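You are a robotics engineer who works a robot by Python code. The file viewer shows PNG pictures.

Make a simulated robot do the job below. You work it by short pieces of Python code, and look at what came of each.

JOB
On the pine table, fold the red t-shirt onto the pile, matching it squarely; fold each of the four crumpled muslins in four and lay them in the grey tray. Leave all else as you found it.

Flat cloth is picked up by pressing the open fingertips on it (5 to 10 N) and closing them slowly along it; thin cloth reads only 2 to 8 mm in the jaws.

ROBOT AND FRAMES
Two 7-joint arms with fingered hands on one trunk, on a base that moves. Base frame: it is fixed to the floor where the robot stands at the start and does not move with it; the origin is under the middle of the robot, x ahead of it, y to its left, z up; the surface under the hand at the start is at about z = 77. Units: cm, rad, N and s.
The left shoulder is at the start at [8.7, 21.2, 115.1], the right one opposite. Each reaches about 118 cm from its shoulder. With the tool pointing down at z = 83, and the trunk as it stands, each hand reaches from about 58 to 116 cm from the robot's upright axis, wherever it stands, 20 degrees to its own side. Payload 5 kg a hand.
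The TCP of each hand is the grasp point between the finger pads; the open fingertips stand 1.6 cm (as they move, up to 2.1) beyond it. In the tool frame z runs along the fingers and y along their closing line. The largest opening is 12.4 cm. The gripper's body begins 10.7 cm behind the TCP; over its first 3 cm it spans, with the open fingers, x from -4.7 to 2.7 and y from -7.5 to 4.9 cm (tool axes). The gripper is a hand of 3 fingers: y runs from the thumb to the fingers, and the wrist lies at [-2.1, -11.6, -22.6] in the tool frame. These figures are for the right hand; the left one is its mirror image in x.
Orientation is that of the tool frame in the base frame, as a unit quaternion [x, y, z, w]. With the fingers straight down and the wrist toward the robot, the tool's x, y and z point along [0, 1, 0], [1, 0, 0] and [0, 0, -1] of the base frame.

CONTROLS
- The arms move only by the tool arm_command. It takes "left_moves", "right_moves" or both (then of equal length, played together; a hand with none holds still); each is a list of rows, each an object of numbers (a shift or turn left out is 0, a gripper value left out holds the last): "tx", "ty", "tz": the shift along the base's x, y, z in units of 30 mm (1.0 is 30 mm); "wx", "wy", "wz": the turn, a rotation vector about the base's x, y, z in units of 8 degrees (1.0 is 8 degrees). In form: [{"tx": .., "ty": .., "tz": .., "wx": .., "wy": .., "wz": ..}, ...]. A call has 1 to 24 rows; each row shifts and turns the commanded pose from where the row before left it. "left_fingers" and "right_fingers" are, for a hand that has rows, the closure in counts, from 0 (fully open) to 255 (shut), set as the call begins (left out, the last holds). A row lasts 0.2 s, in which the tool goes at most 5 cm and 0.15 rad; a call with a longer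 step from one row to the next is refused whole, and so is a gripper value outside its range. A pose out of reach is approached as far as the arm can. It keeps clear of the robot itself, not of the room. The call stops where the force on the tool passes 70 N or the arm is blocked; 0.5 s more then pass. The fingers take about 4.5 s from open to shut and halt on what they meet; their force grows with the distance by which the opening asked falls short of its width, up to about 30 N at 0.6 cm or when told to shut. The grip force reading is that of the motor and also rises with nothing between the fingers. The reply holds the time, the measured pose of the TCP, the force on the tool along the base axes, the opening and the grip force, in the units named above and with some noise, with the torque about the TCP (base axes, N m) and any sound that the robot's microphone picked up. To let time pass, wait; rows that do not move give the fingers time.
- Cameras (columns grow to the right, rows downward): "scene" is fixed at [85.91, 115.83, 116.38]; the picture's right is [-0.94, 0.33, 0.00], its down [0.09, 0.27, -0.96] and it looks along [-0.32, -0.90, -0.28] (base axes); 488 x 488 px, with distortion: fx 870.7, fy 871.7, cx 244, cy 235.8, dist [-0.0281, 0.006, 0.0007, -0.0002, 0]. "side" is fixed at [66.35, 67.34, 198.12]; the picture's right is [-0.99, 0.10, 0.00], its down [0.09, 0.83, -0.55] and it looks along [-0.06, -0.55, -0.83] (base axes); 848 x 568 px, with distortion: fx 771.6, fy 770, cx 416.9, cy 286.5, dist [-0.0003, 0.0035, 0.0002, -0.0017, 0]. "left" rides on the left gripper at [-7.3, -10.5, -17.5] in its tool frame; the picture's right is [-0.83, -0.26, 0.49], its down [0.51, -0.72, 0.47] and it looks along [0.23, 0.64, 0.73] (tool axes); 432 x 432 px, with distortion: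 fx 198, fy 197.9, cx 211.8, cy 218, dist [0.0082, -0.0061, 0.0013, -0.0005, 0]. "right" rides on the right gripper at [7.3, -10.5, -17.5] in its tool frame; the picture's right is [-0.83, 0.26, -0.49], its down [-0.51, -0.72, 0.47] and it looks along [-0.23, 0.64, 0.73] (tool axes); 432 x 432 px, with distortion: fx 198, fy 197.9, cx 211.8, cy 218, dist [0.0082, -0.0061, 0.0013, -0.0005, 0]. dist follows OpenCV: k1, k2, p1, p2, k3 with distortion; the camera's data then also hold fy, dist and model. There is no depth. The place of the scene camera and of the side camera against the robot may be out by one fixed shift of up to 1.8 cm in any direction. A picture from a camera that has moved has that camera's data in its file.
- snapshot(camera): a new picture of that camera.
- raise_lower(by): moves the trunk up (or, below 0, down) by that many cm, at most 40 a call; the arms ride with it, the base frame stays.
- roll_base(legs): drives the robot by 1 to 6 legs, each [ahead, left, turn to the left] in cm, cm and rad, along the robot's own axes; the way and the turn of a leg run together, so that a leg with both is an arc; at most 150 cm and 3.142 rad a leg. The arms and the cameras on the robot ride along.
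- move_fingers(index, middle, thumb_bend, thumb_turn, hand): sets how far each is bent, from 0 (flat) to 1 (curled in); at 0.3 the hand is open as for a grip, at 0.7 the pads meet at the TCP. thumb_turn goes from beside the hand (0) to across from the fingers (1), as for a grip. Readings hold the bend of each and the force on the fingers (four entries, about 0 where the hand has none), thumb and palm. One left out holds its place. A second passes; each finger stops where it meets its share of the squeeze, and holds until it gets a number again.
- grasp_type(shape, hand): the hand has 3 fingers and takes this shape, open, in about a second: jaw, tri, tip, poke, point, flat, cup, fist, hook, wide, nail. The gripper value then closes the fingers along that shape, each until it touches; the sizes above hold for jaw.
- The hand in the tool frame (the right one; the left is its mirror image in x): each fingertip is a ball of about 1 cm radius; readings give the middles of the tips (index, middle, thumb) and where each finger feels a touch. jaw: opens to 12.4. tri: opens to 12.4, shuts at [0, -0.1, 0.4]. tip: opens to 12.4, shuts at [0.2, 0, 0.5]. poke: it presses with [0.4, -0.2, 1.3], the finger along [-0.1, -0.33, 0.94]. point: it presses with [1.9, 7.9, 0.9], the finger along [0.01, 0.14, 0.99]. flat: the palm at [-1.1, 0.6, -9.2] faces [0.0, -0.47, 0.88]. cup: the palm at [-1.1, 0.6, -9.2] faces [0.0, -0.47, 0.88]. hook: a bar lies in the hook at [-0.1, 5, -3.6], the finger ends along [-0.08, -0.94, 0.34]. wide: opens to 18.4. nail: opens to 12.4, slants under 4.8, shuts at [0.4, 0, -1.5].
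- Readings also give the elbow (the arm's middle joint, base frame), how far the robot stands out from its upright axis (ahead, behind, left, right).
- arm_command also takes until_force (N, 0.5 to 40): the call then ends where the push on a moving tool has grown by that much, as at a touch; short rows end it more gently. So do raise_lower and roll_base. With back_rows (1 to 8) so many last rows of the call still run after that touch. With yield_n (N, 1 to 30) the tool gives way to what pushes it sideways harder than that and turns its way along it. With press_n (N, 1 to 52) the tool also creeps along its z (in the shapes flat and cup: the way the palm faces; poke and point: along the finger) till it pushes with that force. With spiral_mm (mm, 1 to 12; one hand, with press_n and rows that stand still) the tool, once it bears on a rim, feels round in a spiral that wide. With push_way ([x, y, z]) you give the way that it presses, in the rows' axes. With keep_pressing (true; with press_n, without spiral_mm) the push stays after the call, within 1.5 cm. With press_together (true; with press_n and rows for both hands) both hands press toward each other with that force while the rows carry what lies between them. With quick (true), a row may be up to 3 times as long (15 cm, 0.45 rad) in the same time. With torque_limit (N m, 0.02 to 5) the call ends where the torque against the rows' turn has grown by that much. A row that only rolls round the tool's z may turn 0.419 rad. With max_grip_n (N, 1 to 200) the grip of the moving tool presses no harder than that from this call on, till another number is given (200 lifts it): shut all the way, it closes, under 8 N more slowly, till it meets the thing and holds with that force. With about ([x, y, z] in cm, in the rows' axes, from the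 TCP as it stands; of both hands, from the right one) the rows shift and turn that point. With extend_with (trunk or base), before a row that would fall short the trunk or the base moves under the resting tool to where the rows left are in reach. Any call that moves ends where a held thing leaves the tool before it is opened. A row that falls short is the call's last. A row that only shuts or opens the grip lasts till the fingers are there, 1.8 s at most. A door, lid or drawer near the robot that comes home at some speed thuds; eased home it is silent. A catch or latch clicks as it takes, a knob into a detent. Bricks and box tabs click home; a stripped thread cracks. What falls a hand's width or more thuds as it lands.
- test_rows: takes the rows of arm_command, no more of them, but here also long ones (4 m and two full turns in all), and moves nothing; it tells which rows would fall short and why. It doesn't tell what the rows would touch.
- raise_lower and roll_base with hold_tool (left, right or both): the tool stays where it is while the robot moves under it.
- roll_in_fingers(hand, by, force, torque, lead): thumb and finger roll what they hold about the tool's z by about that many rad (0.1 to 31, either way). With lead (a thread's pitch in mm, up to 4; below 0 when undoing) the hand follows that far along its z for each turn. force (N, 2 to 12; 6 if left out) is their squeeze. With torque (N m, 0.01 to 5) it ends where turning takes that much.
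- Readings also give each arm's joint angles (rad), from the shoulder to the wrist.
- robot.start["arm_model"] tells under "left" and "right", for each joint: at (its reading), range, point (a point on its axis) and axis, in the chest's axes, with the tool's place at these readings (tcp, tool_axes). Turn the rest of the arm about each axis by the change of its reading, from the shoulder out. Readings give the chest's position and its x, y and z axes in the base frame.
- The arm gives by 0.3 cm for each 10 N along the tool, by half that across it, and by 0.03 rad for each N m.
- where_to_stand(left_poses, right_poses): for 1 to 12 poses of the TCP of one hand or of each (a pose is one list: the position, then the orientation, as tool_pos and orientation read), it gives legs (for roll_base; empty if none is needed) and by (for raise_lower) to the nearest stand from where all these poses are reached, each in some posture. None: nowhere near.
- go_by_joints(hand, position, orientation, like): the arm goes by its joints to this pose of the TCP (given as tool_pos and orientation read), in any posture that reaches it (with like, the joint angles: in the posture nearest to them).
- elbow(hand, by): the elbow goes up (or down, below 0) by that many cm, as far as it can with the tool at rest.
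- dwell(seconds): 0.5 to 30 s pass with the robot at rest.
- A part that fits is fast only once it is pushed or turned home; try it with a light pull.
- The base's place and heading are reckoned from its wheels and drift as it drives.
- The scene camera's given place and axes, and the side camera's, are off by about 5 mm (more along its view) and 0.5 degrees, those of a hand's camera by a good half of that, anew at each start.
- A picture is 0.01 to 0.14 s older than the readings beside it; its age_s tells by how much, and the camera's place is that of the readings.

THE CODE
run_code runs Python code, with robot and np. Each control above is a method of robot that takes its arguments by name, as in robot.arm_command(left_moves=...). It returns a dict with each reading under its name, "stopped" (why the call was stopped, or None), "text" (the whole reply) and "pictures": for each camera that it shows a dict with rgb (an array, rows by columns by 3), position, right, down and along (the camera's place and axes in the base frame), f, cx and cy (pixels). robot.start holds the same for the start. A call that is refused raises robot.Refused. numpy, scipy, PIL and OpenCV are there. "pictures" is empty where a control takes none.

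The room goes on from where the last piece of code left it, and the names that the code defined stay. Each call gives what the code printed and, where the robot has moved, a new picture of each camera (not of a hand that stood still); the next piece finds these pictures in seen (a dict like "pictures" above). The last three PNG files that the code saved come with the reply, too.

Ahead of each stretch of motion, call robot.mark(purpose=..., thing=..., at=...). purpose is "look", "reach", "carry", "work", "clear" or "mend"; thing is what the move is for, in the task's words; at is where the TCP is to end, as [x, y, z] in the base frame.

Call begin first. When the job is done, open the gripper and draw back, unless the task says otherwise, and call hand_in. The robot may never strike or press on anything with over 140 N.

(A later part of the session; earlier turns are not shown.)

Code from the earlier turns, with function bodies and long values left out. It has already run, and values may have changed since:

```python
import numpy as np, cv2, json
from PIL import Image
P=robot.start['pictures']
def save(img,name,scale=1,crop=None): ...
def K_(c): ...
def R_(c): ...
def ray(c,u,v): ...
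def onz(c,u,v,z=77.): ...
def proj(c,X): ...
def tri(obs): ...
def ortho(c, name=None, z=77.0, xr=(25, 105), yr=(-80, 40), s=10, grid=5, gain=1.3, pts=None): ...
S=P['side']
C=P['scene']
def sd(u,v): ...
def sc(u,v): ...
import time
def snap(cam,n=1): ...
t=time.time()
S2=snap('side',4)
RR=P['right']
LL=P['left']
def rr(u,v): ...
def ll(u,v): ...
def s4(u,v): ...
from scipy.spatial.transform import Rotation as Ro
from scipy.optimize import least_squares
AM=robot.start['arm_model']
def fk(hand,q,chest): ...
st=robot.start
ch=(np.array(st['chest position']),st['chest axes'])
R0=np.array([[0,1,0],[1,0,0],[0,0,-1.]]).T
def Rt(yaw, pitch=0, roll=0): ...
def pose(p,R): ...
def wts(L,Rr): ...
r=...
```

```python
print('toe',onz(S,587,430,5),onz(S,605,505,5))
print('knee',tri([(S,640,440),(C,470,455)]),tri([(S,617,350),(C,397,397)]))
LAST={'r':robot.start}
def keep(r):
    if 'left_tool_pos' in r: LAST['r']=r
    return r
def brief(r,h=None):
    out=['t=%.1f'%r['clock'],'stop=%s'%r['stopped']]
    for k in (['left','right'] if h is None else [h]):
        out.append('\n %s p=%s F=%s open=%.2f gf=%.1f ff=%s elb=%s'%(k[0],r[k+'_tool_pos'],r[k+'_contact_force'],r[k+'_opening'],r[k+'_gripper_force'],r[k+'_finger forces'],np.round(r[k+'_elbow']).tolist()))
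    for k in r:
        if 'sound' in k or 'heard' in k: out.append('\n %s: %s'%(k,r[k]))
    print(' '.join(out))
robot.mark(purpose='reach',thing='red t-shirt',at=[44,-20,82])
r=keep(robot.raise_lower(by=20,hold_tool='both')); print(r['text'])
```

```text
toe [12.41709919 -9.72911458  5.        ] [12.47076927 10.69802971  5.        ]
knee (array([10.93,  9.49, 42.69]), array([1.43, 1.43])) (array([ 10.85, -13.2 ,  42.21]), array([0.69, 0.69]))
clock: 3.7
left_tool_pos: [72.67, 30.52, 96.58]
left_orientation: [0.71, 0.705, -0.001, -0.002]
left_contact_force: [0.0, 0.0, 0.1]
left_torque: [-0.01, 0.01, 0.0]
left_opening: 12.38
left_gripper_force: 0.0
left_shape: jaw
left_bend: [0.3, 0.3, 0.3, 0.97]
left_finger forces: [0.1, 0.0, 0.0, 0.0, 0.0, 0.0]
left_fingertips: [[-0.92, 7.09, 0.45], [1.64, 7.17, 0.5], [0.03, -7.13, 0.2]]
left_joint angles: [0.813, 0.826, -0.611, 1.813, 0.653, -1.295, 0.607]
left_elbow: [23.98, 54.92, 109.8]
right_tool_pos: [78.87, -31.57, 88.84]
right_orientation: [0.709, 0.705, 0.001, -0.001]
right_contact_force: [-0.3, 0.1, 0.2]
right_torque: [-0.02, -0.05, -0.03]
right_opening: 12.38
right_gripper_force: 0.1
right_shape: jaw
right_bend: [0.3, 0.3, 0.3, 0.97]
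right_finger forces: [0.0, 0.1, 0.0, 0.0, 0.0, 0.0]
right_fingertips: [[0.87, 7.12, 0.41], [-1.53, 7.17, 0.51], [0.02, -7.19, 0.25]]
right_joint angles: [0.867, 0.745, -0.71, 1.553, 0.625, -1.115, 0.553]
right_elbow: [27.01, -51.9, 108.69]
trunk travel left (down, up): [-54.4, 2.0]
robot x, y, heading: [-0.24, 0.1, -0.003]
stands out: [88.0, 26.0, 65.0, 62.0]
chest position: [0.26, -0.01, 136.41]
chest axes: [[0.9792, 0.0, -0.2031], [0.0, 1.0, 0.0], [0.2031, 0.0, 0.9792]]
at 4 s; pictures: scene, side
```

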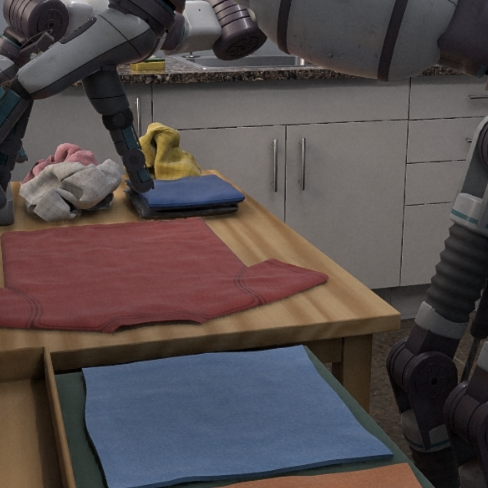

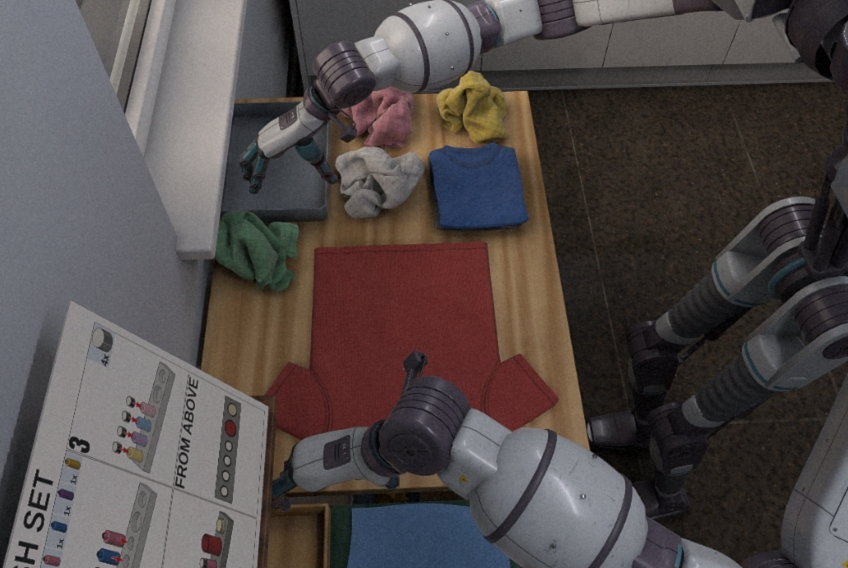

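```python
def cur(h):
    r=LAST['r']; return np.array(r[h+'_tool_pos'],float),Ro.from_quat(r[h+'_orientation']).as_matrix()
def row(p0,Ra,p1,Rb):
    d=(np.array(p1)-np.array(p0))/3; w=np.degrees(Ro.from_matrix(Rb@Ra.T).as_rotvec())/8
    return dict(tx=float(d[0]),ty=float(d[1]),tz=float(d[2]),wx=float(w[0]),wy=float(w[1]),wz=float(w[2]))
def test(h,poses,show=True):
    p,R=cur(h); rows=[]
    for q,Q in poses:
        rows.append(row(p,R,q,Q)); p,R=np.array(q,float),Q
    r=robot.test_rows(**{h+'_moves':rows})
    if show: print(h,[np.round(q,0).tolist() for q,_ in poses],'->',r['text'][:500])
    return r
r=test('left',[((37,13,78.5),Rt(0))]); print(r.keys())
r=test('left',[((37,13,78.5),Rt(-45))])
r=test('left',[((87,9,78.5),Rt(0))])
r=test('left',[((87,9,78.5),Rt(-30))])
r=test('left',[((52,-25,82),Rt(-60))])
r=test('left',[((84,-38,80),Rt(-45))])
r=test('right',[((44,-21,78.5),Rt(0))])
r=test('right',[((36,-25,82),Rt(60))])
r=test('right',[((41,-56,82),Rt(0))])
r=test('right',[((84,-54,80),Rt(0))])
r=test('right',[((53,20,79),Rt(45))])
r=test('right',[((53,20,79),Rt(90))])
```

```text
left [[37.0, 13.0, 78.0]] -> every row is in reach
left fingertips at the last pose, as now bent (base frame): [[44.1, 12.1, 78.2], [44.2, 14.6, 78.1], [29.8, 13.0, 78.4]]
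dict_keys(['stopped', 'text', 'every row is in reach', 'left fingertips at the last pose, as now bent (base frame)', 'pictures'])
left [[37.0, 13.0, 78.0]] -> every row is in reach
left fingertips at the last pose, as now bent (base frame): [[41.4, 7.3, 78.2], [43.3, 9.0, 78.1], [32.0, 18.1, 78.4]]
left [[87.0, 9.0, 78.0]] -> every row is in reach
left fingertips at the last pose, as now bent (base frame): [[94.1, 8.1, 78.2], [94.2, 10.6, 78.1], [79.8, 9.0, 78.4]]
left [[87.0, 9.0, 78.0]] -> every row is in reach
left fingertips at the last pose, as now bent (base frame): [[92.8, 4.7, 78.2], [94.1, 6.8, 78.1], [80.8, 12.6, 78.4]]
left [[52, -25, 82]] -> every row is in reach
left fingertips at the last pose, as now bent (base frame): [[54.8, -31.6, 81.7], [57.0, -30.4, 81.6], [48.4, -18.8, 81.9]]
left [[84, -38, 80]] -> left hand would fall short: row 1 (row 1: joint 2 at its end (1 is at the shoulder); short by 5.4 cm and 0.052 rad; the last pose is in reach with the trunk moved by -5.0 cm; with extend_with the robot looks for a place from which the rows are in reach)
left fingertips at the last pose, as now bent (base frame): [[88.4, -43.7, 79.7], [90.3, -42.0, 79.6], [79.0, -32.9, 79.9]]
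right [[44.0, -21.0, 78.0]] -> every row is in reach
right fingertips at the last pose, as now bent (base frame): [[51.1, -20.1, 78.2], [51.2, -22.6, 78.1], [36.8, -21.0, 78.4]]
right [[36, -25, 82]] -> every row is in reach
right fingertips at the last pose, as now bent (base frame): [[38.8, -18.4, 81.7], [41.0, -19.5, 81.6], [32.4, -31.2, 81.9]]
right [[41, -56, 82]] -> every row is in reach
right fingertips at the last pose, as now bent (base frame): [[48.1, -55.1, 81.7], [48.2, -57.6, 81.6], [33.8, -56.0, 81.9]]
right [[84, -54, 80]] -> every row is in reach
right fingertips at the last pose, as now bent (base frame): [[91.1, -53.1, 79.7], [91.2, -55.6, 79.6], [76.8, -54.0, 79.9]]
right [[53, 20, 79]] -> every row is in reach
right fingertips at the last pose, as now bent (base frame): [[57.4, 25.7, 78.7], [59.2, 24.0, 78.6], [47.9, 14.9, 78.9]]
right [[53, 20, 79]] -> every row is in reach
right fingertips at the last pose, as now bent (base frame): [[52.1, 27.1, 78.7], [54.6, 27.2, 78.6], [53.0, 12.8, 78.9]]
at 4 s; pictures: scene, side
```

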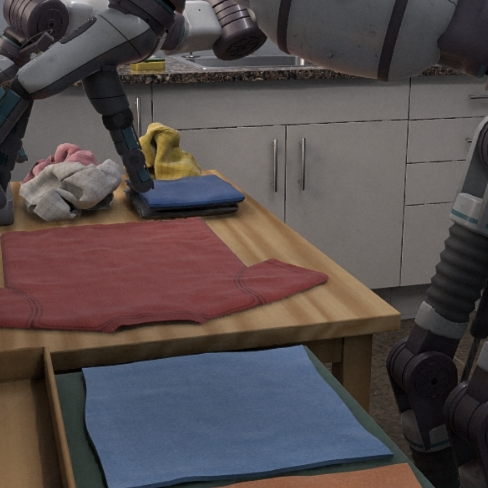

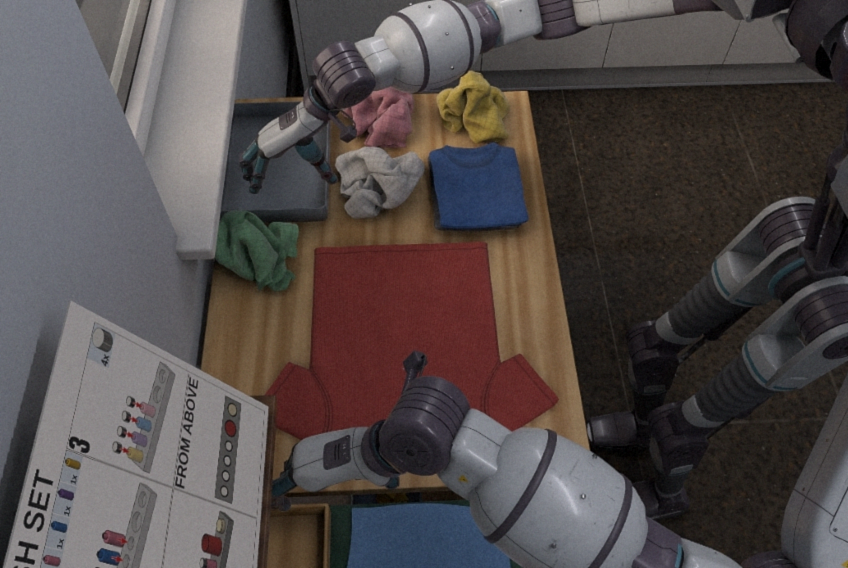

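```python
def tips(h,r=None):
    r=r or LAST['r']; p=np.array(r[h+'_tool_pos']); R=Ro.from_quat(r[h+'_orientation']).as_matrix()
    return p+np.array(r[h+'_fingertips'])@R.T
def zoom(c,center,half,scale,name=None,pts=None,rad=None,gain=1.4):
    u0,v0=int(center[0]-half[0]),int(center[1]-half[1]); H,W=c['rgb'].shape[:2]
    u0=max(0,min(u0,W-2*half[0])); v0=max(0,min(v0,H-2*half[1]))
    a=c['rgb'][v0:v0+2*half[1],u0:u0+2*half[0]]
    a=cv2.resize(np.clip(a*gain,0,255).astype(np.uint8),None,fx=scale,fy=scale,interpolation=cv2.INTER_CUBIC)
    if pts is not None:
        uv=proj(c,pts)
        for X,(u,v) in zip(np.reshape(pts,(-1,3)),uv):
            rr_=4 if rad is None else rad*c['f']/((X-c['position'])@c['along'])*scale
            cv2.circle(a,(int(round((u-u0+.5)*scale-.5)),int(round((v-v0+.5)*scale-.5))),int(round(rr_)),(255,255,0),1)
    if name: Image.fromarray(a).save(name); print(name,'origin',u0,v0,'scale',scale)
    return a
S1=snap('side',4); C1=snap('scene',4)
T=np.vstack([tips('right'),tips('left')])
a=zoom(S1,(290,170),(65,45),6,pts=T,rad=1.0)
b=zoom(S1,(335,485),(65,45),6,pts=T,rad=1.0)
Image.fromarray(np.hstack([a,b])).save('cal.png')
zoom(C1,(90,170),(90,60),5,'cal2.png',pts=T,rad=1.0)
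print(T)
```

```text
cal2.png origin 0 110 scale 5
[[ 85.99481148 -30.73914007  88.43240574]
 [ 86.03123312 -33.13909205  88.32561656]
 [ 71.68023023 -31.50861468  88.59011511]
 [ 79.75134896  29.55058278  96.09861946]
 [ 79.84923371  32.11002259  96.0518603 ]
 [ 65.5396072   30.60065134  96.41031225]]
at 4 s; pictures: cal.png, cal2.png
```

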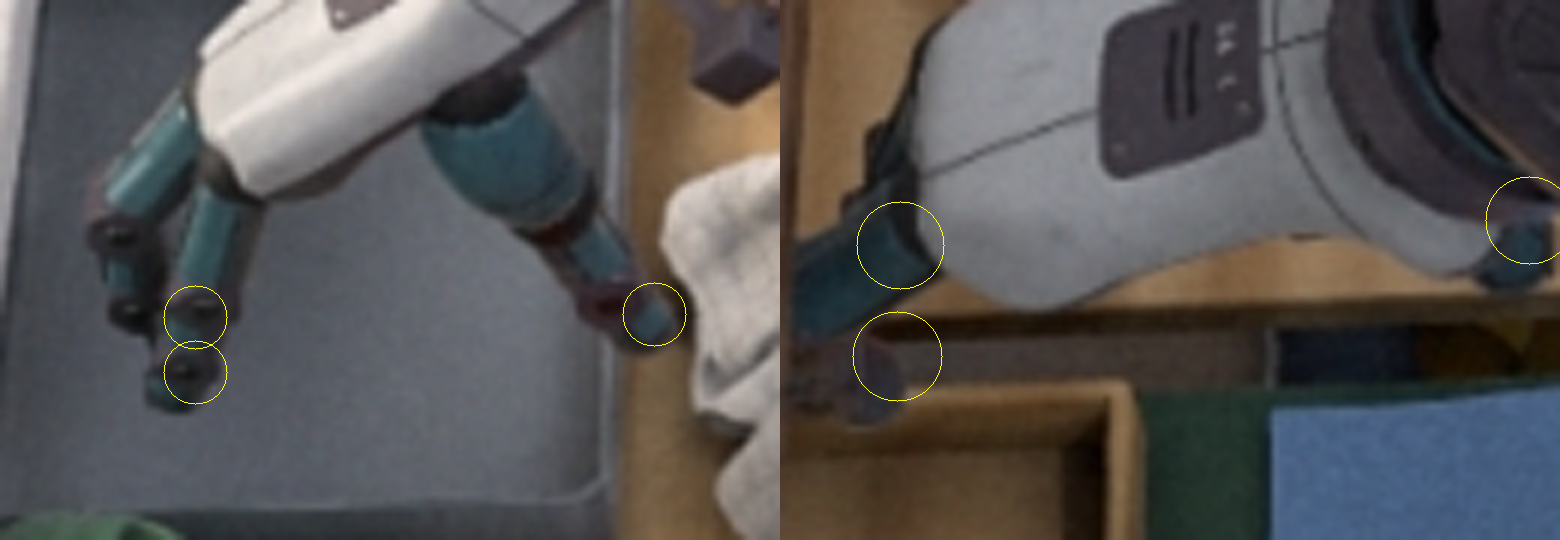

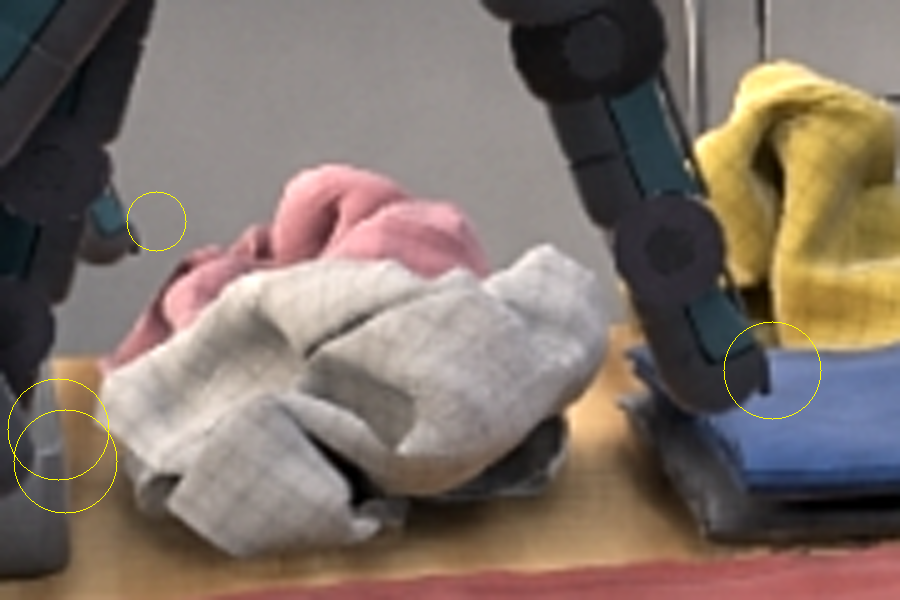

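```python
CAL={'side':np.zeros(6),'scene':np.zeros(6),'left':np.zeros(6),'right':np.zeros(6)}
def applycal(c,v,hand=False):
    c=dict(c); R=R_(c)
    if hand:
        R2=Ro.from_rotvec(np.radians(v[3:])).as_matrix()@R; c['position']=np.array(c['position'])+R.T@v[:3]
    else:
        R2=Ro.from_rotvec(np.radians(v[3:])).as_matrix()@R; c['position']=np.array(c['position'])+v[:3]
    c['right'],c['down'],c['along']=R2; return c
def cal(c,name): return applycal(c,CAL[name],name in('left','right'))
# observations: known points (arm frame) and tie points
KN=[('side',S,T[2],(331.25,178.4)),('side',S,T[5],(392.1,482.1)),('scene',C,T[2],(20.6,157.6)),('scene',C,T[5],(142.6,183.2))]
def nm(o): return ('side' if o[0] is S else 'scene' if o[0] is C else 'right' if o[0] is RR else 'left',)+tuple(o)
TIE=[([sd(1111,1075),sc(1000,785)],77),([sd(945,102),sc(540,425)],77),([sd(1021,876),sc(820,692)],77.3),([sd(926,760),sc(682,647)],77.3),
 ([sd(841,481),sc(503,545)],77.3),([sd(413,495),sc(5,582),rr(324,768)],77.3),([sd(945,425),sc(611,492)],None),
 ([sd(163,497),rr(384,222)],None),([sd(68,500),rr(452,196)],None),([sd(314,865),ll(598,270)],None),([sd(297,890),ll(533,290)],None),
 ([s4(505,548),rr(463,880)],None),([s4(385,748),rr(343,695)],None),([sd(352,781),ll(1108,485)],77.3),([sd(400,797),ll(1128,540)],77.3),
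 ([sc(283,831),ll(922,845)],None),([sc(507,809),ll(1060,1092)],None),([sd(505,1143),sc(206,919),ll(802,817)],None),([sd(448,1135),sc(118,868),ll(775,765)],None)]
TIE=[([nm(o) for o in obs],z) for obs,z in TIE]
def bundle(verbose=True):
    names=['side','scene','left','right']
    X0=[tri([o[1:] for o in obs])[0] for obs,z in TIE]
    def res(v):
        cv={n:v[6*i:6*i+6] for i,n in enumerate(names)}; sh=v[24:27]; dz=v[27]; X=v[28:].reshape(-1,3); e=[]
        for n in names:
            if n in('side','scene'): e+=list((cv[n][:3]-sh)/0.5)+list(cv[n][3:]/0.4)
            else: e+=list(cv[n][:3]/0.4)+list(cv[n][3:]/0.3)
        e+=list(sh/1.0)+[dz/DZS[1]-DZS[0]/DZS[1]]
        for n,c,Xk,uv in KN:
            cc=applycal(c,cv[n],n in('left','right')); d=np.linalg.norm(Xk-cc['position'])
            e+=list((proj(cc,Xk)[0]-uv)*d/c['f']/0.3)
        for (obs,z),Xi in zip(TIE,X):
            for n,c,u,w in obs:
                cc=applycal(c,cv[n],n in('left','right')); e+=list((proj(cc,Xi)[0]-(u,w))/1.0)
            if z is not None: e.append((Xi[2]-z-dz)/0.15)
        return np.array(e)
    s=least_squares(res,np.concatenate([np.zeros(28),np.ravel(X0)]),loss='soft_l1')
    for i,n in enumerate(names): CAL[n]=s.x[6*i:6*i+6]
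    if verbose: print({n:CAL[n].round(2).tolist() for n in names},'dz',s.x[27].round(2),'rms',np.sqrt(np.mean(res(s.x)**2)).round(2)); print(s.x[28:].reshape(-1,3).round(1).tolist())
DZS=[0,0.4]
bundle()
def shot(cam,n=2): return cal(snap(cam,n),cam)
S1c=cal(S1,'side')
ortho(S1c,'o1.png',z=77.2,xr=(30,92),yr=(-30,28),s=16)
ortho(S1c,'o2.png',z=79.7,xr=(28,58),yr=(-52,-18),s=24)
```

```text
{'side': [-0.54, -1.02, -0.29, 0.12, 0.04, 0.08], 'scene': [-0.59, -1.11, -0.75, -0.34, -0.47, 0.2], 'left': [-0.34, -0.45, -0.63, -0.07, -0.01, -0.03], 'right': [-0.24, 0.47, 0.19, 0.04, -0.0, 0.21]} dz 0.35 rms 0.67
[[33.0, 27.0, 77.2], [27.2, -63.4, 77.3], [36.1, 12.7, 77.6], [40.6, 3.3, 77.7], [43.3, -21.9, 77.7], [76.2, -23.7, 77.7], [34.8, -24.4, 80.4], [91.9, -14.4, 92.7], [98.1, -14.7, 92.5], [79.4, 21.7, 107.9], [80.1, 23.5, 108.3], [73.5, -30.8, 81.4], [79.9, -22.5, 77.1], [81.3, 0.6, 77.7], [77.8, 2.4, 77.6], [67.7, 21.8, 77.3], [57.1, 22.6, 77.3], [72.1, 26.9, 75.7], [75.5, 26.7, 78.4]]
at 4 s; pictures: o1.png, o2.png
```

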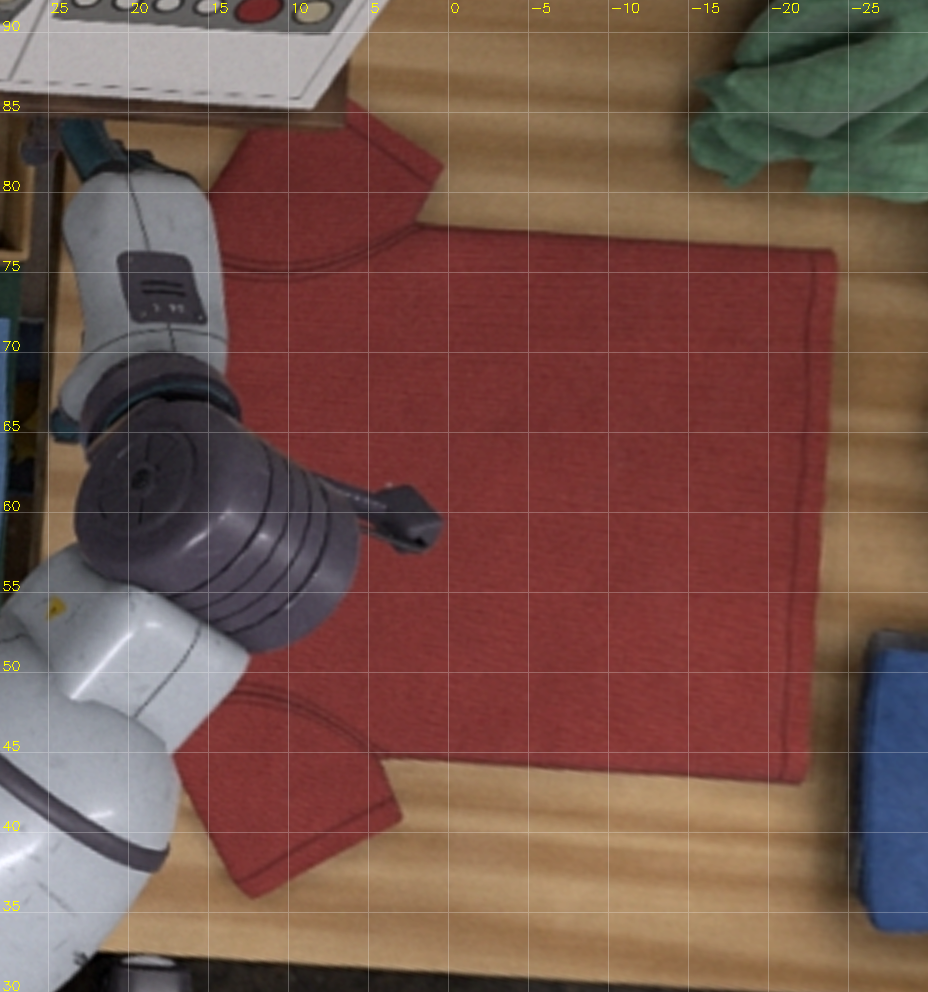

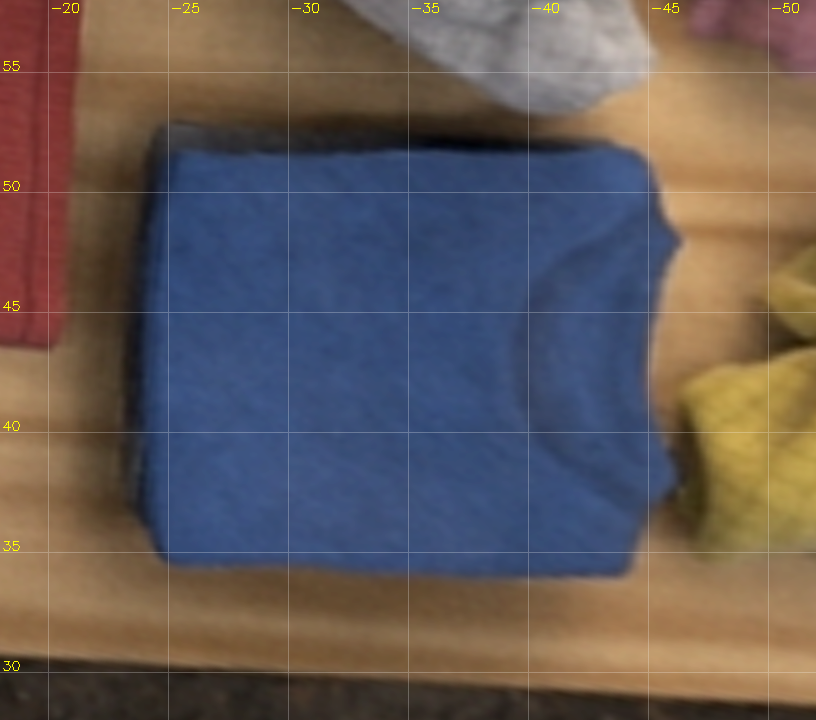

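```python
from scipy.interpolate import PchipInterpolator, CubicSpline
def curve(h,wps,start=None):
    p0,Ra=start or cur(h)
    Ps=[np.array(p0,float)];Rs=[Ra]
    for w in wps:
        if isinstance(w,tuple) and len(w)==2: p,R=w
        else: p,R=w,None
        Ps.append(np.array(p,float)); Rs.append(R)
    Ps=np.array(Ps); d=np.linalg.norm(np.diff(Ps,axis=0),axis=1)
    if Rs[-1] is None: Rs[-1]=[R for R in Rs if R is not None][-1]
    idx=[i for i,R in enumerate(Rs) if R is not None]
    d=d+1e-3
    for a,b in zip(idx[:-1],idx[1:]):
        ang=Ro.from_matrix(Rs[b]@Rs[a].T).magnitude()*30; L=d[a:b].sum()
        if ang>L: d[a:b]*=ang/L
    s=np.concatenate([[0],np.cumsum(d)])
    return Ps,Rs,idx,s
def sample(cv,ts,knots=None):
    from scipy.spatial.transform import Slerp
    Ps,Rs,idx,s=cv; s=s/s[-1] if knots is None else knots
    f=PchipInterpolator(s,Ps); sl=Slerp(s[idx],Ro.from_matrix(np.array([Rs[i] for i in idx])))
    ts=np.clip(ts,0,1); return f(ts),sl(ts).as_matrix()
def ease(n,a=0.2,b=0.25):
    t=(np.arange(n)+.5)/n; v=np.minimum(1,np.minimum((t+.04)/a,(1-t+.03)/b)); return np.concatenate([[0],np.cumsum(v)/v.sum()])
def plan(L=None,R=None,step=3.5,sync=False,n=None,start=None):
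    cvs={h:curve(h,w,(start or {}).get(h)) for h,w in (('left',L),('right',R)) if w}
    knots=None
    if sync:
        d=np.max([np.diff(c[3]) for c in cvs.values()],0); knots=np.concatenate([[0],np.cumsum(d)])/d.sum()
    N=n or 2
    while True:
        ts=ease(N); out={}; ok=True
        for h,cv in cvs.items():
            p,Rm=sample(cv,ts,knots); out[h]=(p,Rm)
            dp=np.linalg.norm(np.diff(p,axis=0),axis=1).max(); da=max(Ro.from_matrix(Rm[i+1]@Rm[i].T).magnitude() for i in range(N))
            if dp>(4.9 if n else step) or da>0.145: ok=False
        if ok: break
        N+=1
    return out
def rows_of(pl): return {h+'_moves':[row(p[i],Rm[i],p[i+1],Rm[i+1]) for i in range(len(p)-1)] for h,(p,Rm) in pl.items()}
def check(pl):
    n=len(next(iter(pl.values()))[0]); k=max(1,int(np.ceil((n-1)/24))); ii=list(range(0,n-1,k))+[n-1]
    r=robot.test_rows(**rows_of({h:(p[ii],Rm[ii]) for h,(p,Rm) in pl.items()}))
    ok='every row is in reach' in r['text']
    if not ok: print(r['text'][:700])
    return ok
TIPLOG=[]
def run(pl,lf=None,rf=None,hold=0,quiet=False,**kw):
    rw=rows_of(pl)
    for k in rw: rw[k]+= [dict(tx=0.)]*hold
    n=len(next(iter(rw.values()))); nc=int(np.ceil(n/24)); b=np.linspace(0,n,nc+1).round().astype(int)
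    for i in range(nc):
        a={k:v[b[i]:b[i+1]] for k,v in rw.items()}
        if i==0:
            if lf is not None: a['left_fingers']=lf
            if rf is not None: a['right_fingers']=rf
        r=keep(robot.arm_command(**a,**kw))
        for h in pl: TIPLOG.append((h,r[h+'_shape'],r[h+'_opening'],r[h+'_fingertips'],r[h+'_bend'],max(r[h+'_finger forces'])))
        if r['stopped']: break
    if not quiet: brief(r,None if len(pl)==2 else list(pl)[0])
    return r
def go(L=None,R=None,step=3.5,sync=False,n=None,chk=True,**kw):
    pl=plan(L,R,step,sync,n)
    if chk and not check(pl): raise RuntimeError('out of reach')
    return run(pl,**kw)
O_=np.array([59.7,-23.25]); U_=np.array([0.998,-0.061]); V_=np.array([0.061,0.998])
def sh(u,v,z): return np.append(O_+u*U_+v*V_,z)
gl=sh(-21.3,32.0,82.5); gr=sh(-12.7,2.8,82.5); print(gl,gr)
robot.mark(purpose='reach',thing='red t-shirt (near sleeve and hem corner)',at=gl.tolist())
t=time.time()
r=go(L=[(48,14,91),(gl,Rt(-3.5))],R=[(64,-23,89.5),(50,-21,87),(gr,Rt(-3.5))],lf=165,rf=165,hold=1)
print(time.time()-t); print(r['text'])
```

```text
[40.3946  9.9853 82.5   ] [ 47.1962 -19.6809  82.5   ]
t=7.3 stop=None 
 l p=[40.42, 10.0, 82.6] F=[0.0, -0.1, 0.3] open=4.32 gf=0.0 ff=[0.0, 0.1, 0.0, 0.1, 0.0, 0.1] elb=[9.0, 52.0, 100.0] 
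 r p=[47.18, -19.64, 82.6] F=[-0.5, 0.3, -0.2] open=4.36 gf=0.1 ff=[0.0, 0.0, 0.0, 0.0, 0.1, 0.1] elb=[9.0, -57.0, 105.0]
2.9912500381469727
clock: 7.3
left_tool_pos: [40.42, 10.0, 82.6]
left_orientation: [0.728, 0.685, -0.001, 0.001]
left_contact_force: [0.0, -0.1, 0.3]
left_torque: [0.02, 0.02, 0.01]
left_opening: 4.32
left_gripper_force: 0.0
left_shape: jaw
left_bend: [0.56, 0.56, 0.56, 1.0]
left_finger forces: [0.0, 0.1, 0.0, 0.1, 0.0, 0.1]
left_fingertips: [[-0.8, 3.16, 0.52], [1.56, 3.22, 0.52], [-0.01, -3.21, 0.43]]
left_joint angles: [0.319, 0.754, -0.906, 2.36, -0.01, -1.438, 1.058]
left_elbow: [8.7, 51.89, 99.9]
right_tool_pos: [47.18, -19.64, 82.6]
right_orientation: [0.729, 0.685, 0.003, 0.001]
right_contact_force: [-0.5, 0.3, -0.2]
right_torque: [-0.04, -0.09, -0.05]
right_opening: 4.36
right_gripper_force: 0.1
right_shape: jaw
right_bend: [0.56, 0.56, 0.56, 1.0]
right_finger forces: [0.0, 0.0, 0.0, 0.0, 0.1, 0.1]
right_fingertips: [[0.81, 3.09, 0.49], [-1.56, 3.19, 0.56], [-0.03, -3.25, 0.37]]
right_joint angles: [0.339, 0.89, -0.764, 2.269, 0.14, -1.321, 1.107]
right_elbow: [9.11, -56.81, 104.81]
left joints allow a turn about the tool's z of: [5.236, -1.222]
right joints allow a turn about the tool's z of: [1.92, -4.538]
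trunk travel left (down, up): [-54.4, 2.0]
robot x, y, heading: [-0.25, 0.1, -0.003]
stands out: [55.0, 26.0, 61.0, 66.0]
chest position: [0.11, -0.01, 136.52]
chest axes: [[0.9801, 0.0, -0.1984], [0.0, 1.0, 0.0], [0.1984, 0.0, 0.9801]]
at 7 s; pictures: scene, right, left, side
```

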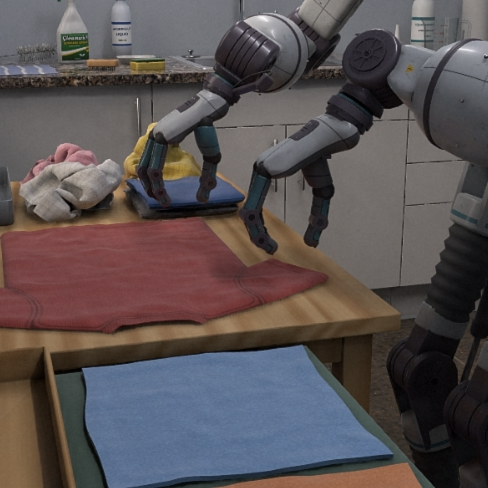

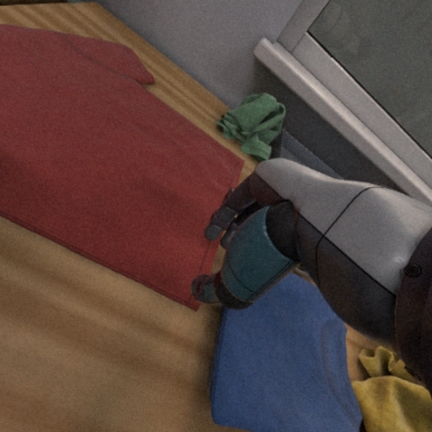

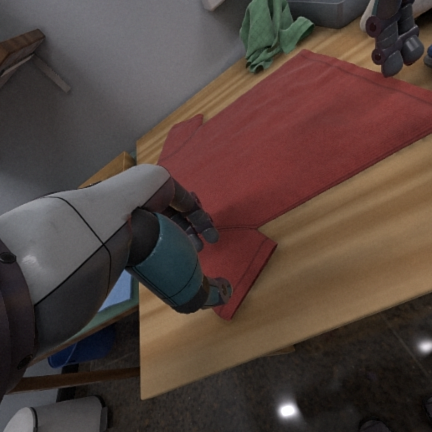

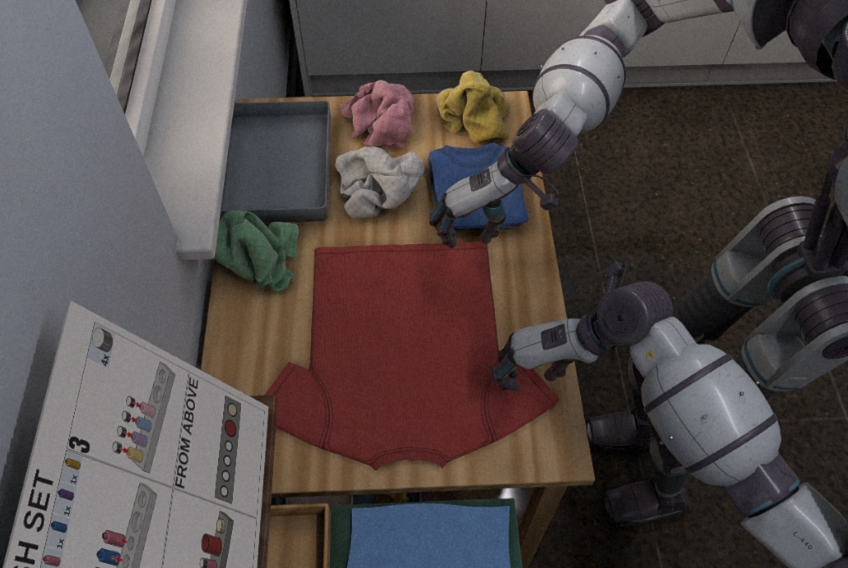

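```python
def both_tips(): return np.vstack([tips('left'),tips('right')])
Lc=shot('left');Rc=shot('right');Sc=shot('side');Cc=shot('scene')
T=both_tips()
a=ortho(Lc,z=77.6,xr=(30,55),yr=(-5,25),s=16,pts=T); b=ortho(Rc,z=77.6,xr=(30,55),yr=(-35,-5),s=16,pts=T)
c=ortho(Sc,z=77.6,xr=(30,55),yr=(-35,25),s=16,pts=T)
Image.fromarray(np.vstack([np.hstack([a,b]),c])).save('o1.png')
a=zoom(Cc,(240,215),(110,60),4,pts=T,rad=1.0)
b=zoom(Sc,(470,225),(55,30),4,pts=T,rad=1.0);c=zoom(Sc,(520,375),(55,30),4,pts=T,rad=1.0)
Image.fromarray(np.vstack([a,np.hstack([b,c])])).save('cal.png')
```

```text
at 7 s; pictures: o1.png, cal.png
```

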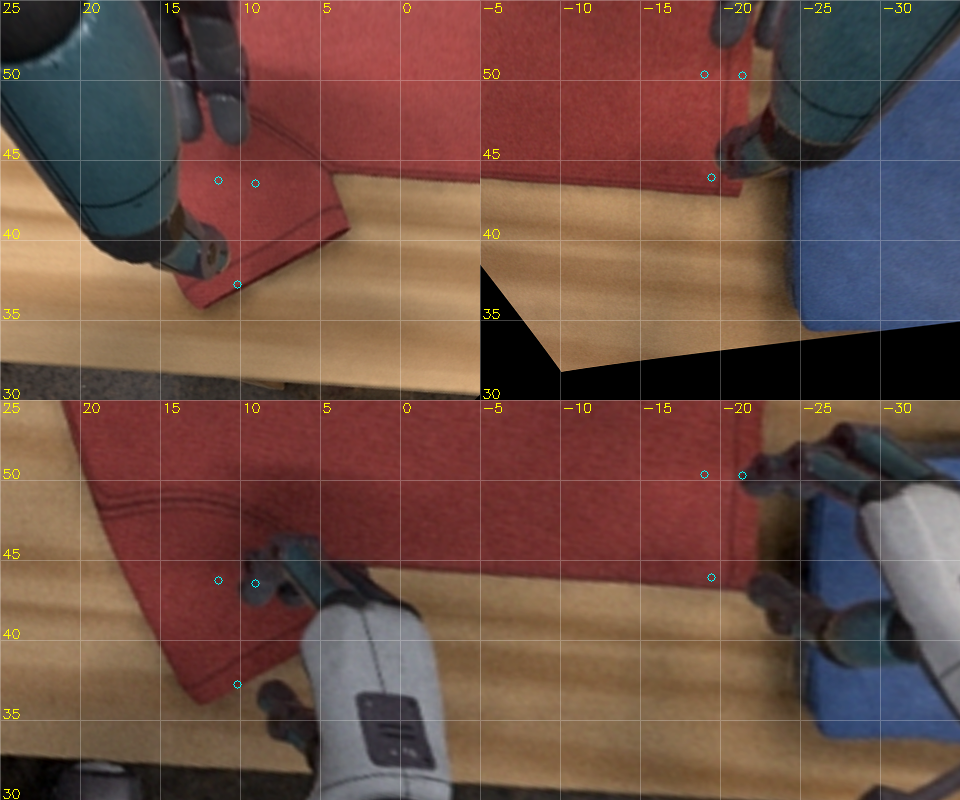

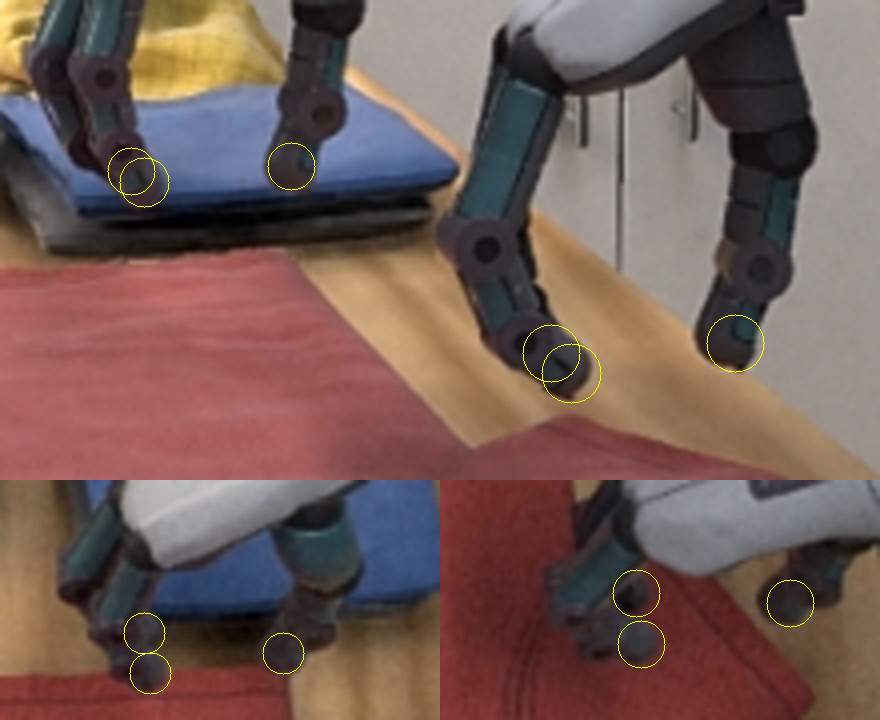

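```python
gl=np.array([41.1,10.4,79.8]); gr=np.array([47.2,-18.8,79.8])
r=go(L=[(gl,Rt(-3.5))],R=[(gr,Rt(-3.5))],step=1.2,chk=False)
Z=[dict(tx=0.)]
r=keep(robot.arm_command(left_moves=Z*5,right_moves=Z*5,press_n=7)); brief(r); print(r['text'])
```

```text
t=8.5 stop=None 
 l p=[41.05, 10.37, 79.8] F=[0.0, 0.1, 0.0] open=4.32 gf=0.0 ff=[0.0, 0.1, 0.1, 0.1, 0.0, 0.1] elb=[8.0, 52.0, 100.0] 
 r p=[47.24, -18.82, 79.85] F=[-0.1, 0.3, 0.1] open=4.36 gf=0.0 ff=[0.0, 0.0, 0.0, 0.0, 0.0, 0.0] elb=[9.0, -56.0, 104.0]
t=9.8 stop=None 
 l p=[41.06, 10.38, 78.59] F=[0.3, -0.1, 2.4] open=4.32 gf=0.0 ff=[0.0, 0.0, 0.0, 0.1, 0.0, 0.1] elb=[8.0, 52.0, 100.0] 
 r p=[47.29, -18.85, 78.72] F=[-0.4, -0.1, 3.8] open=4.36 gf=0.0 ff=[0.0, 0.0, 0.1, 0.0, 0.0, 0.0] elb=[9.0, -56.0, 103.0]
clock: 9.8
left_tool_pos: [41.06, 10.38, 78.59]
left_orientation: [0.728, 0.685, 0.003, -0.002]
left_contact_force: [0.3, -0.1, 2.4]
left_mean force: [0.08, -0.02, 0.18]
left_torque: [-0.03, -0.03, -0.01]
left_opening: 4.32
left_gripper_force: 0.0
left_shape: jaw
left_bend: [0.56, 0.56, 0.56, 1.0]
left_finger forces: [0.0, 0.0, 0.0, 0.1, 0.0, 0.1]
left_fingertips: [[-0.8, 3.16, 0.52], [1.56, 3.22, 0.52], [-0.01, -3.21, 0.43]]
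left_joint angles: [0.304, 0.752, -0.927, 2.278, -0.051, -1.356, 1.072]
left_elbow: [8.12, 51.69, 99.6]
right_tool_pos: [47.29, -18.85, 78.72]
right_orientation: [0.729, 0.684, -0.002, -0.001]
right_contact_force: [-0.4, -0.1, 3.8]
right_mean force: [-0.1, 0.18, 0.49]
right_torque: [-0.02, -0.19, -0.03]
right_opening: 4.36
right_gripper_force: 0.0
right_shape: jaw
right_bend: [0.56, 0.56, 0.56, 1.0]
right_finger forces: [0.0, 0.0, 0.1, 0.0, 0.0, 0.0]
right_fingertips: [[0.81, 3.09, 0.49], [-1.56, 3.19, 0.56], [-0.03, -3.25, 0.37]]
right_joint angles: [0.333, 0.853, -0.806, 2.197, 0.089, -1.278, 1.115]
right_elbow: [8.98, -55.51, 103.32]
left joints allow a turn about the tool's z of: [5.061, -1.222]
right joints allow a turn about the tool's z of: [1.396, -4.712]
trunk travel left (down, up): [-54.4, 2.0]
robot x, y, heading: [-0.24, 0.1, -0.003]
stands out: [55.0, 26.0, 61.0, 65.0]
chest position: [0.14, 0.02, 136.46]
chest axes: [[0.9798, 0.0, -0.1998], [0.0, 1.0, -0.0001], [0.1998, 0.0001, 0.9798]]
at 10 s; pictures: scene, right, left, side
```

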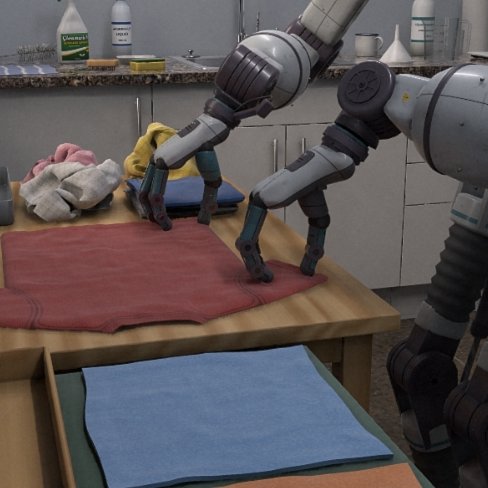

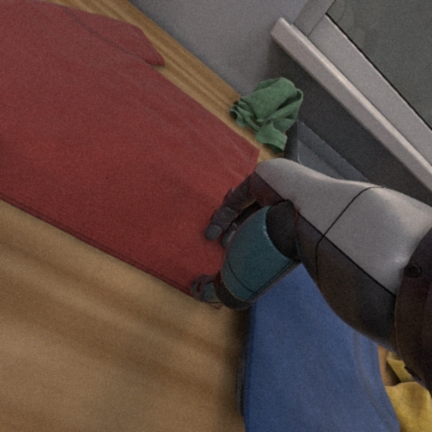

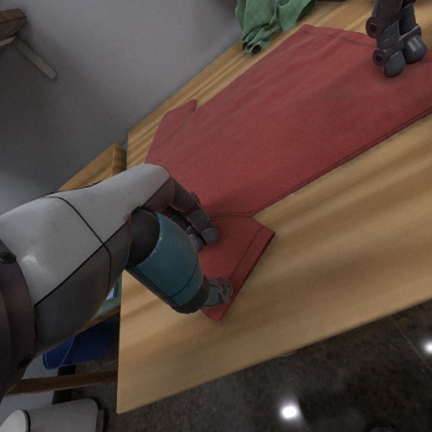

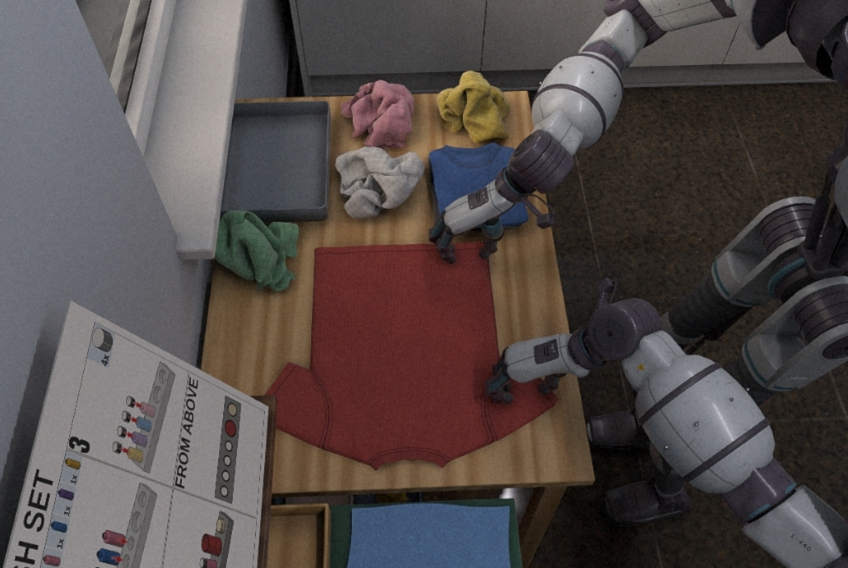

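```python
r=keep(robot.arm_command(left_moves=[dict(wy=-0.3/8)]*2+Z*2,right_moves=[dict(wy=-0.65/8)]*2+Z*2,press_n=7)); brief(r); print(r['left_torque'],r['right_torque'])
d=U_*2.0/8/3
rw=[dict(tx=float(d[0]),ty=float(d[1]))]*8+Z*2
r=keep(robot.arm_command(left_moves=rw,right_moves=rw,press_n=7,left_fingers=255,right_fingers=255)); print(r['text'])
def look(cam,X,half=(50,35),scale=6,name=None,n=2,pts=None,gain=1.4):
    c=shot(cam,n); return zoom(c,proj(c,X)[0],half,scale,name,pts,gain=gain)
def closeups(name='z.png',hands=('left','right'),cams=('scene','own')):
    rows=[]
    for cam in cams:
        rows.append(np.hstack([look(h if cam=='own' else cam,cur(h)[0],(55,45),5) for h in hands]))
    Image.fromarray(np.vstack(rows)).save(name)
closeups()
```

```text
t=11.1 stop=None 
 l p=[41.04, 10.34, 78.55] F=[0.8, -1.0, 7.5] open=4.46 gf=0.0 ff=[0.1, 0.0, 0.1, 0.0, 0.1, 0.0] elb=[8.0, 52.0, 100.0] 
 r p=[47.22, -18.81, 78.69] F=[-0.1, 0.5, 8.1] open=4.46 gf=0.1 ff=[0.1, 0.0, 0.0, 0.0, 0.0, 0.1] elb=[9.0, -56.0, 103.0]
[0.01, 0.06, -0.04] [-0.06, 0.1, -0.04]
clock: 13.5
left_tool_pos: [43.03, 10.16, 78.58]
left_orientation: [0.728, 0.685, 0.005, 0.003]
left_contact_force: [-0.9, -1.1, 4.9]
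left_mean force: [-1.3, -0.72, 6.82]
left_torque: [-0.03, 0.08, 0.0]
left_opening: 0.0
left_gripper_force: 30.0
left_shape: jaw
left_bend: [0.71, 0.71, 0.7, 1.0]
left_finger forces: [0.0, 0.0, 0.0, 0.1, 0.1, 0.0]
left_fingertips: [[-0.92, -0.08, 0.4], [1.5, 0.38, 0.5], [0.18, -1.12, 0.4]]
left_joint angles: [0.328, 0.733, -0.913, 2.246, -0.03, -1.342, 1.054]
left_elbow: [9.1, 51.08, 99.21]
right_tool_pos: [49.21, -18.87, 78.77]
right_orientation: [0.728, 0.685, 0.004, 0.007]
right_contact_force: [-0.8, 2.1, 5.9]
right_mean force: [-1.33, 1.04, 6.82]
right_torque: [0.01, 0.03, -0.03]
right_opening: 0.0
right_gripper_force: 30.2
right_shape: jaw
right_bend: [0.7, 0.71, 0.7, 1.0]
right_finger forces: [0.0, 0.0, 0.1, 0.1, 0.5, 0.0]
right_fingertips: [[1.03, 0.39, 0.5], [-1.69, 0.3, 0.54], [-0.26, -1.32, 0.47]]
right_touch: [-, -, [0.25, -1.89, 1.72]]
right_joint angles: [0.354, 0.836, -0.799, 2.168, 0.089, -1.264, 1.098]
right_elbow: [9.79, -54.9, 102.79]
left joints allow a turn about the tool's z of: [5.061, -1.396]
right joints allow a turn about the tool's z of: [2.094, -4.712]
trunk travel left (down, up): [-54.4, 2.0]
robot x, y, heading: [-0.24, 0.1, -0.003]
stands out: [54.0, 26.0, 60.0, 64.0]
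chest position: [0.13, 0.03, 136.46]
chest axes: [[0.9798, 0.0, -0.2002], [-0.0001, 1.0, -0.0002], [0.2002, 0.0002, 0.9798]]
at 14 s; pictures: scene, right, left, side, z.png
```

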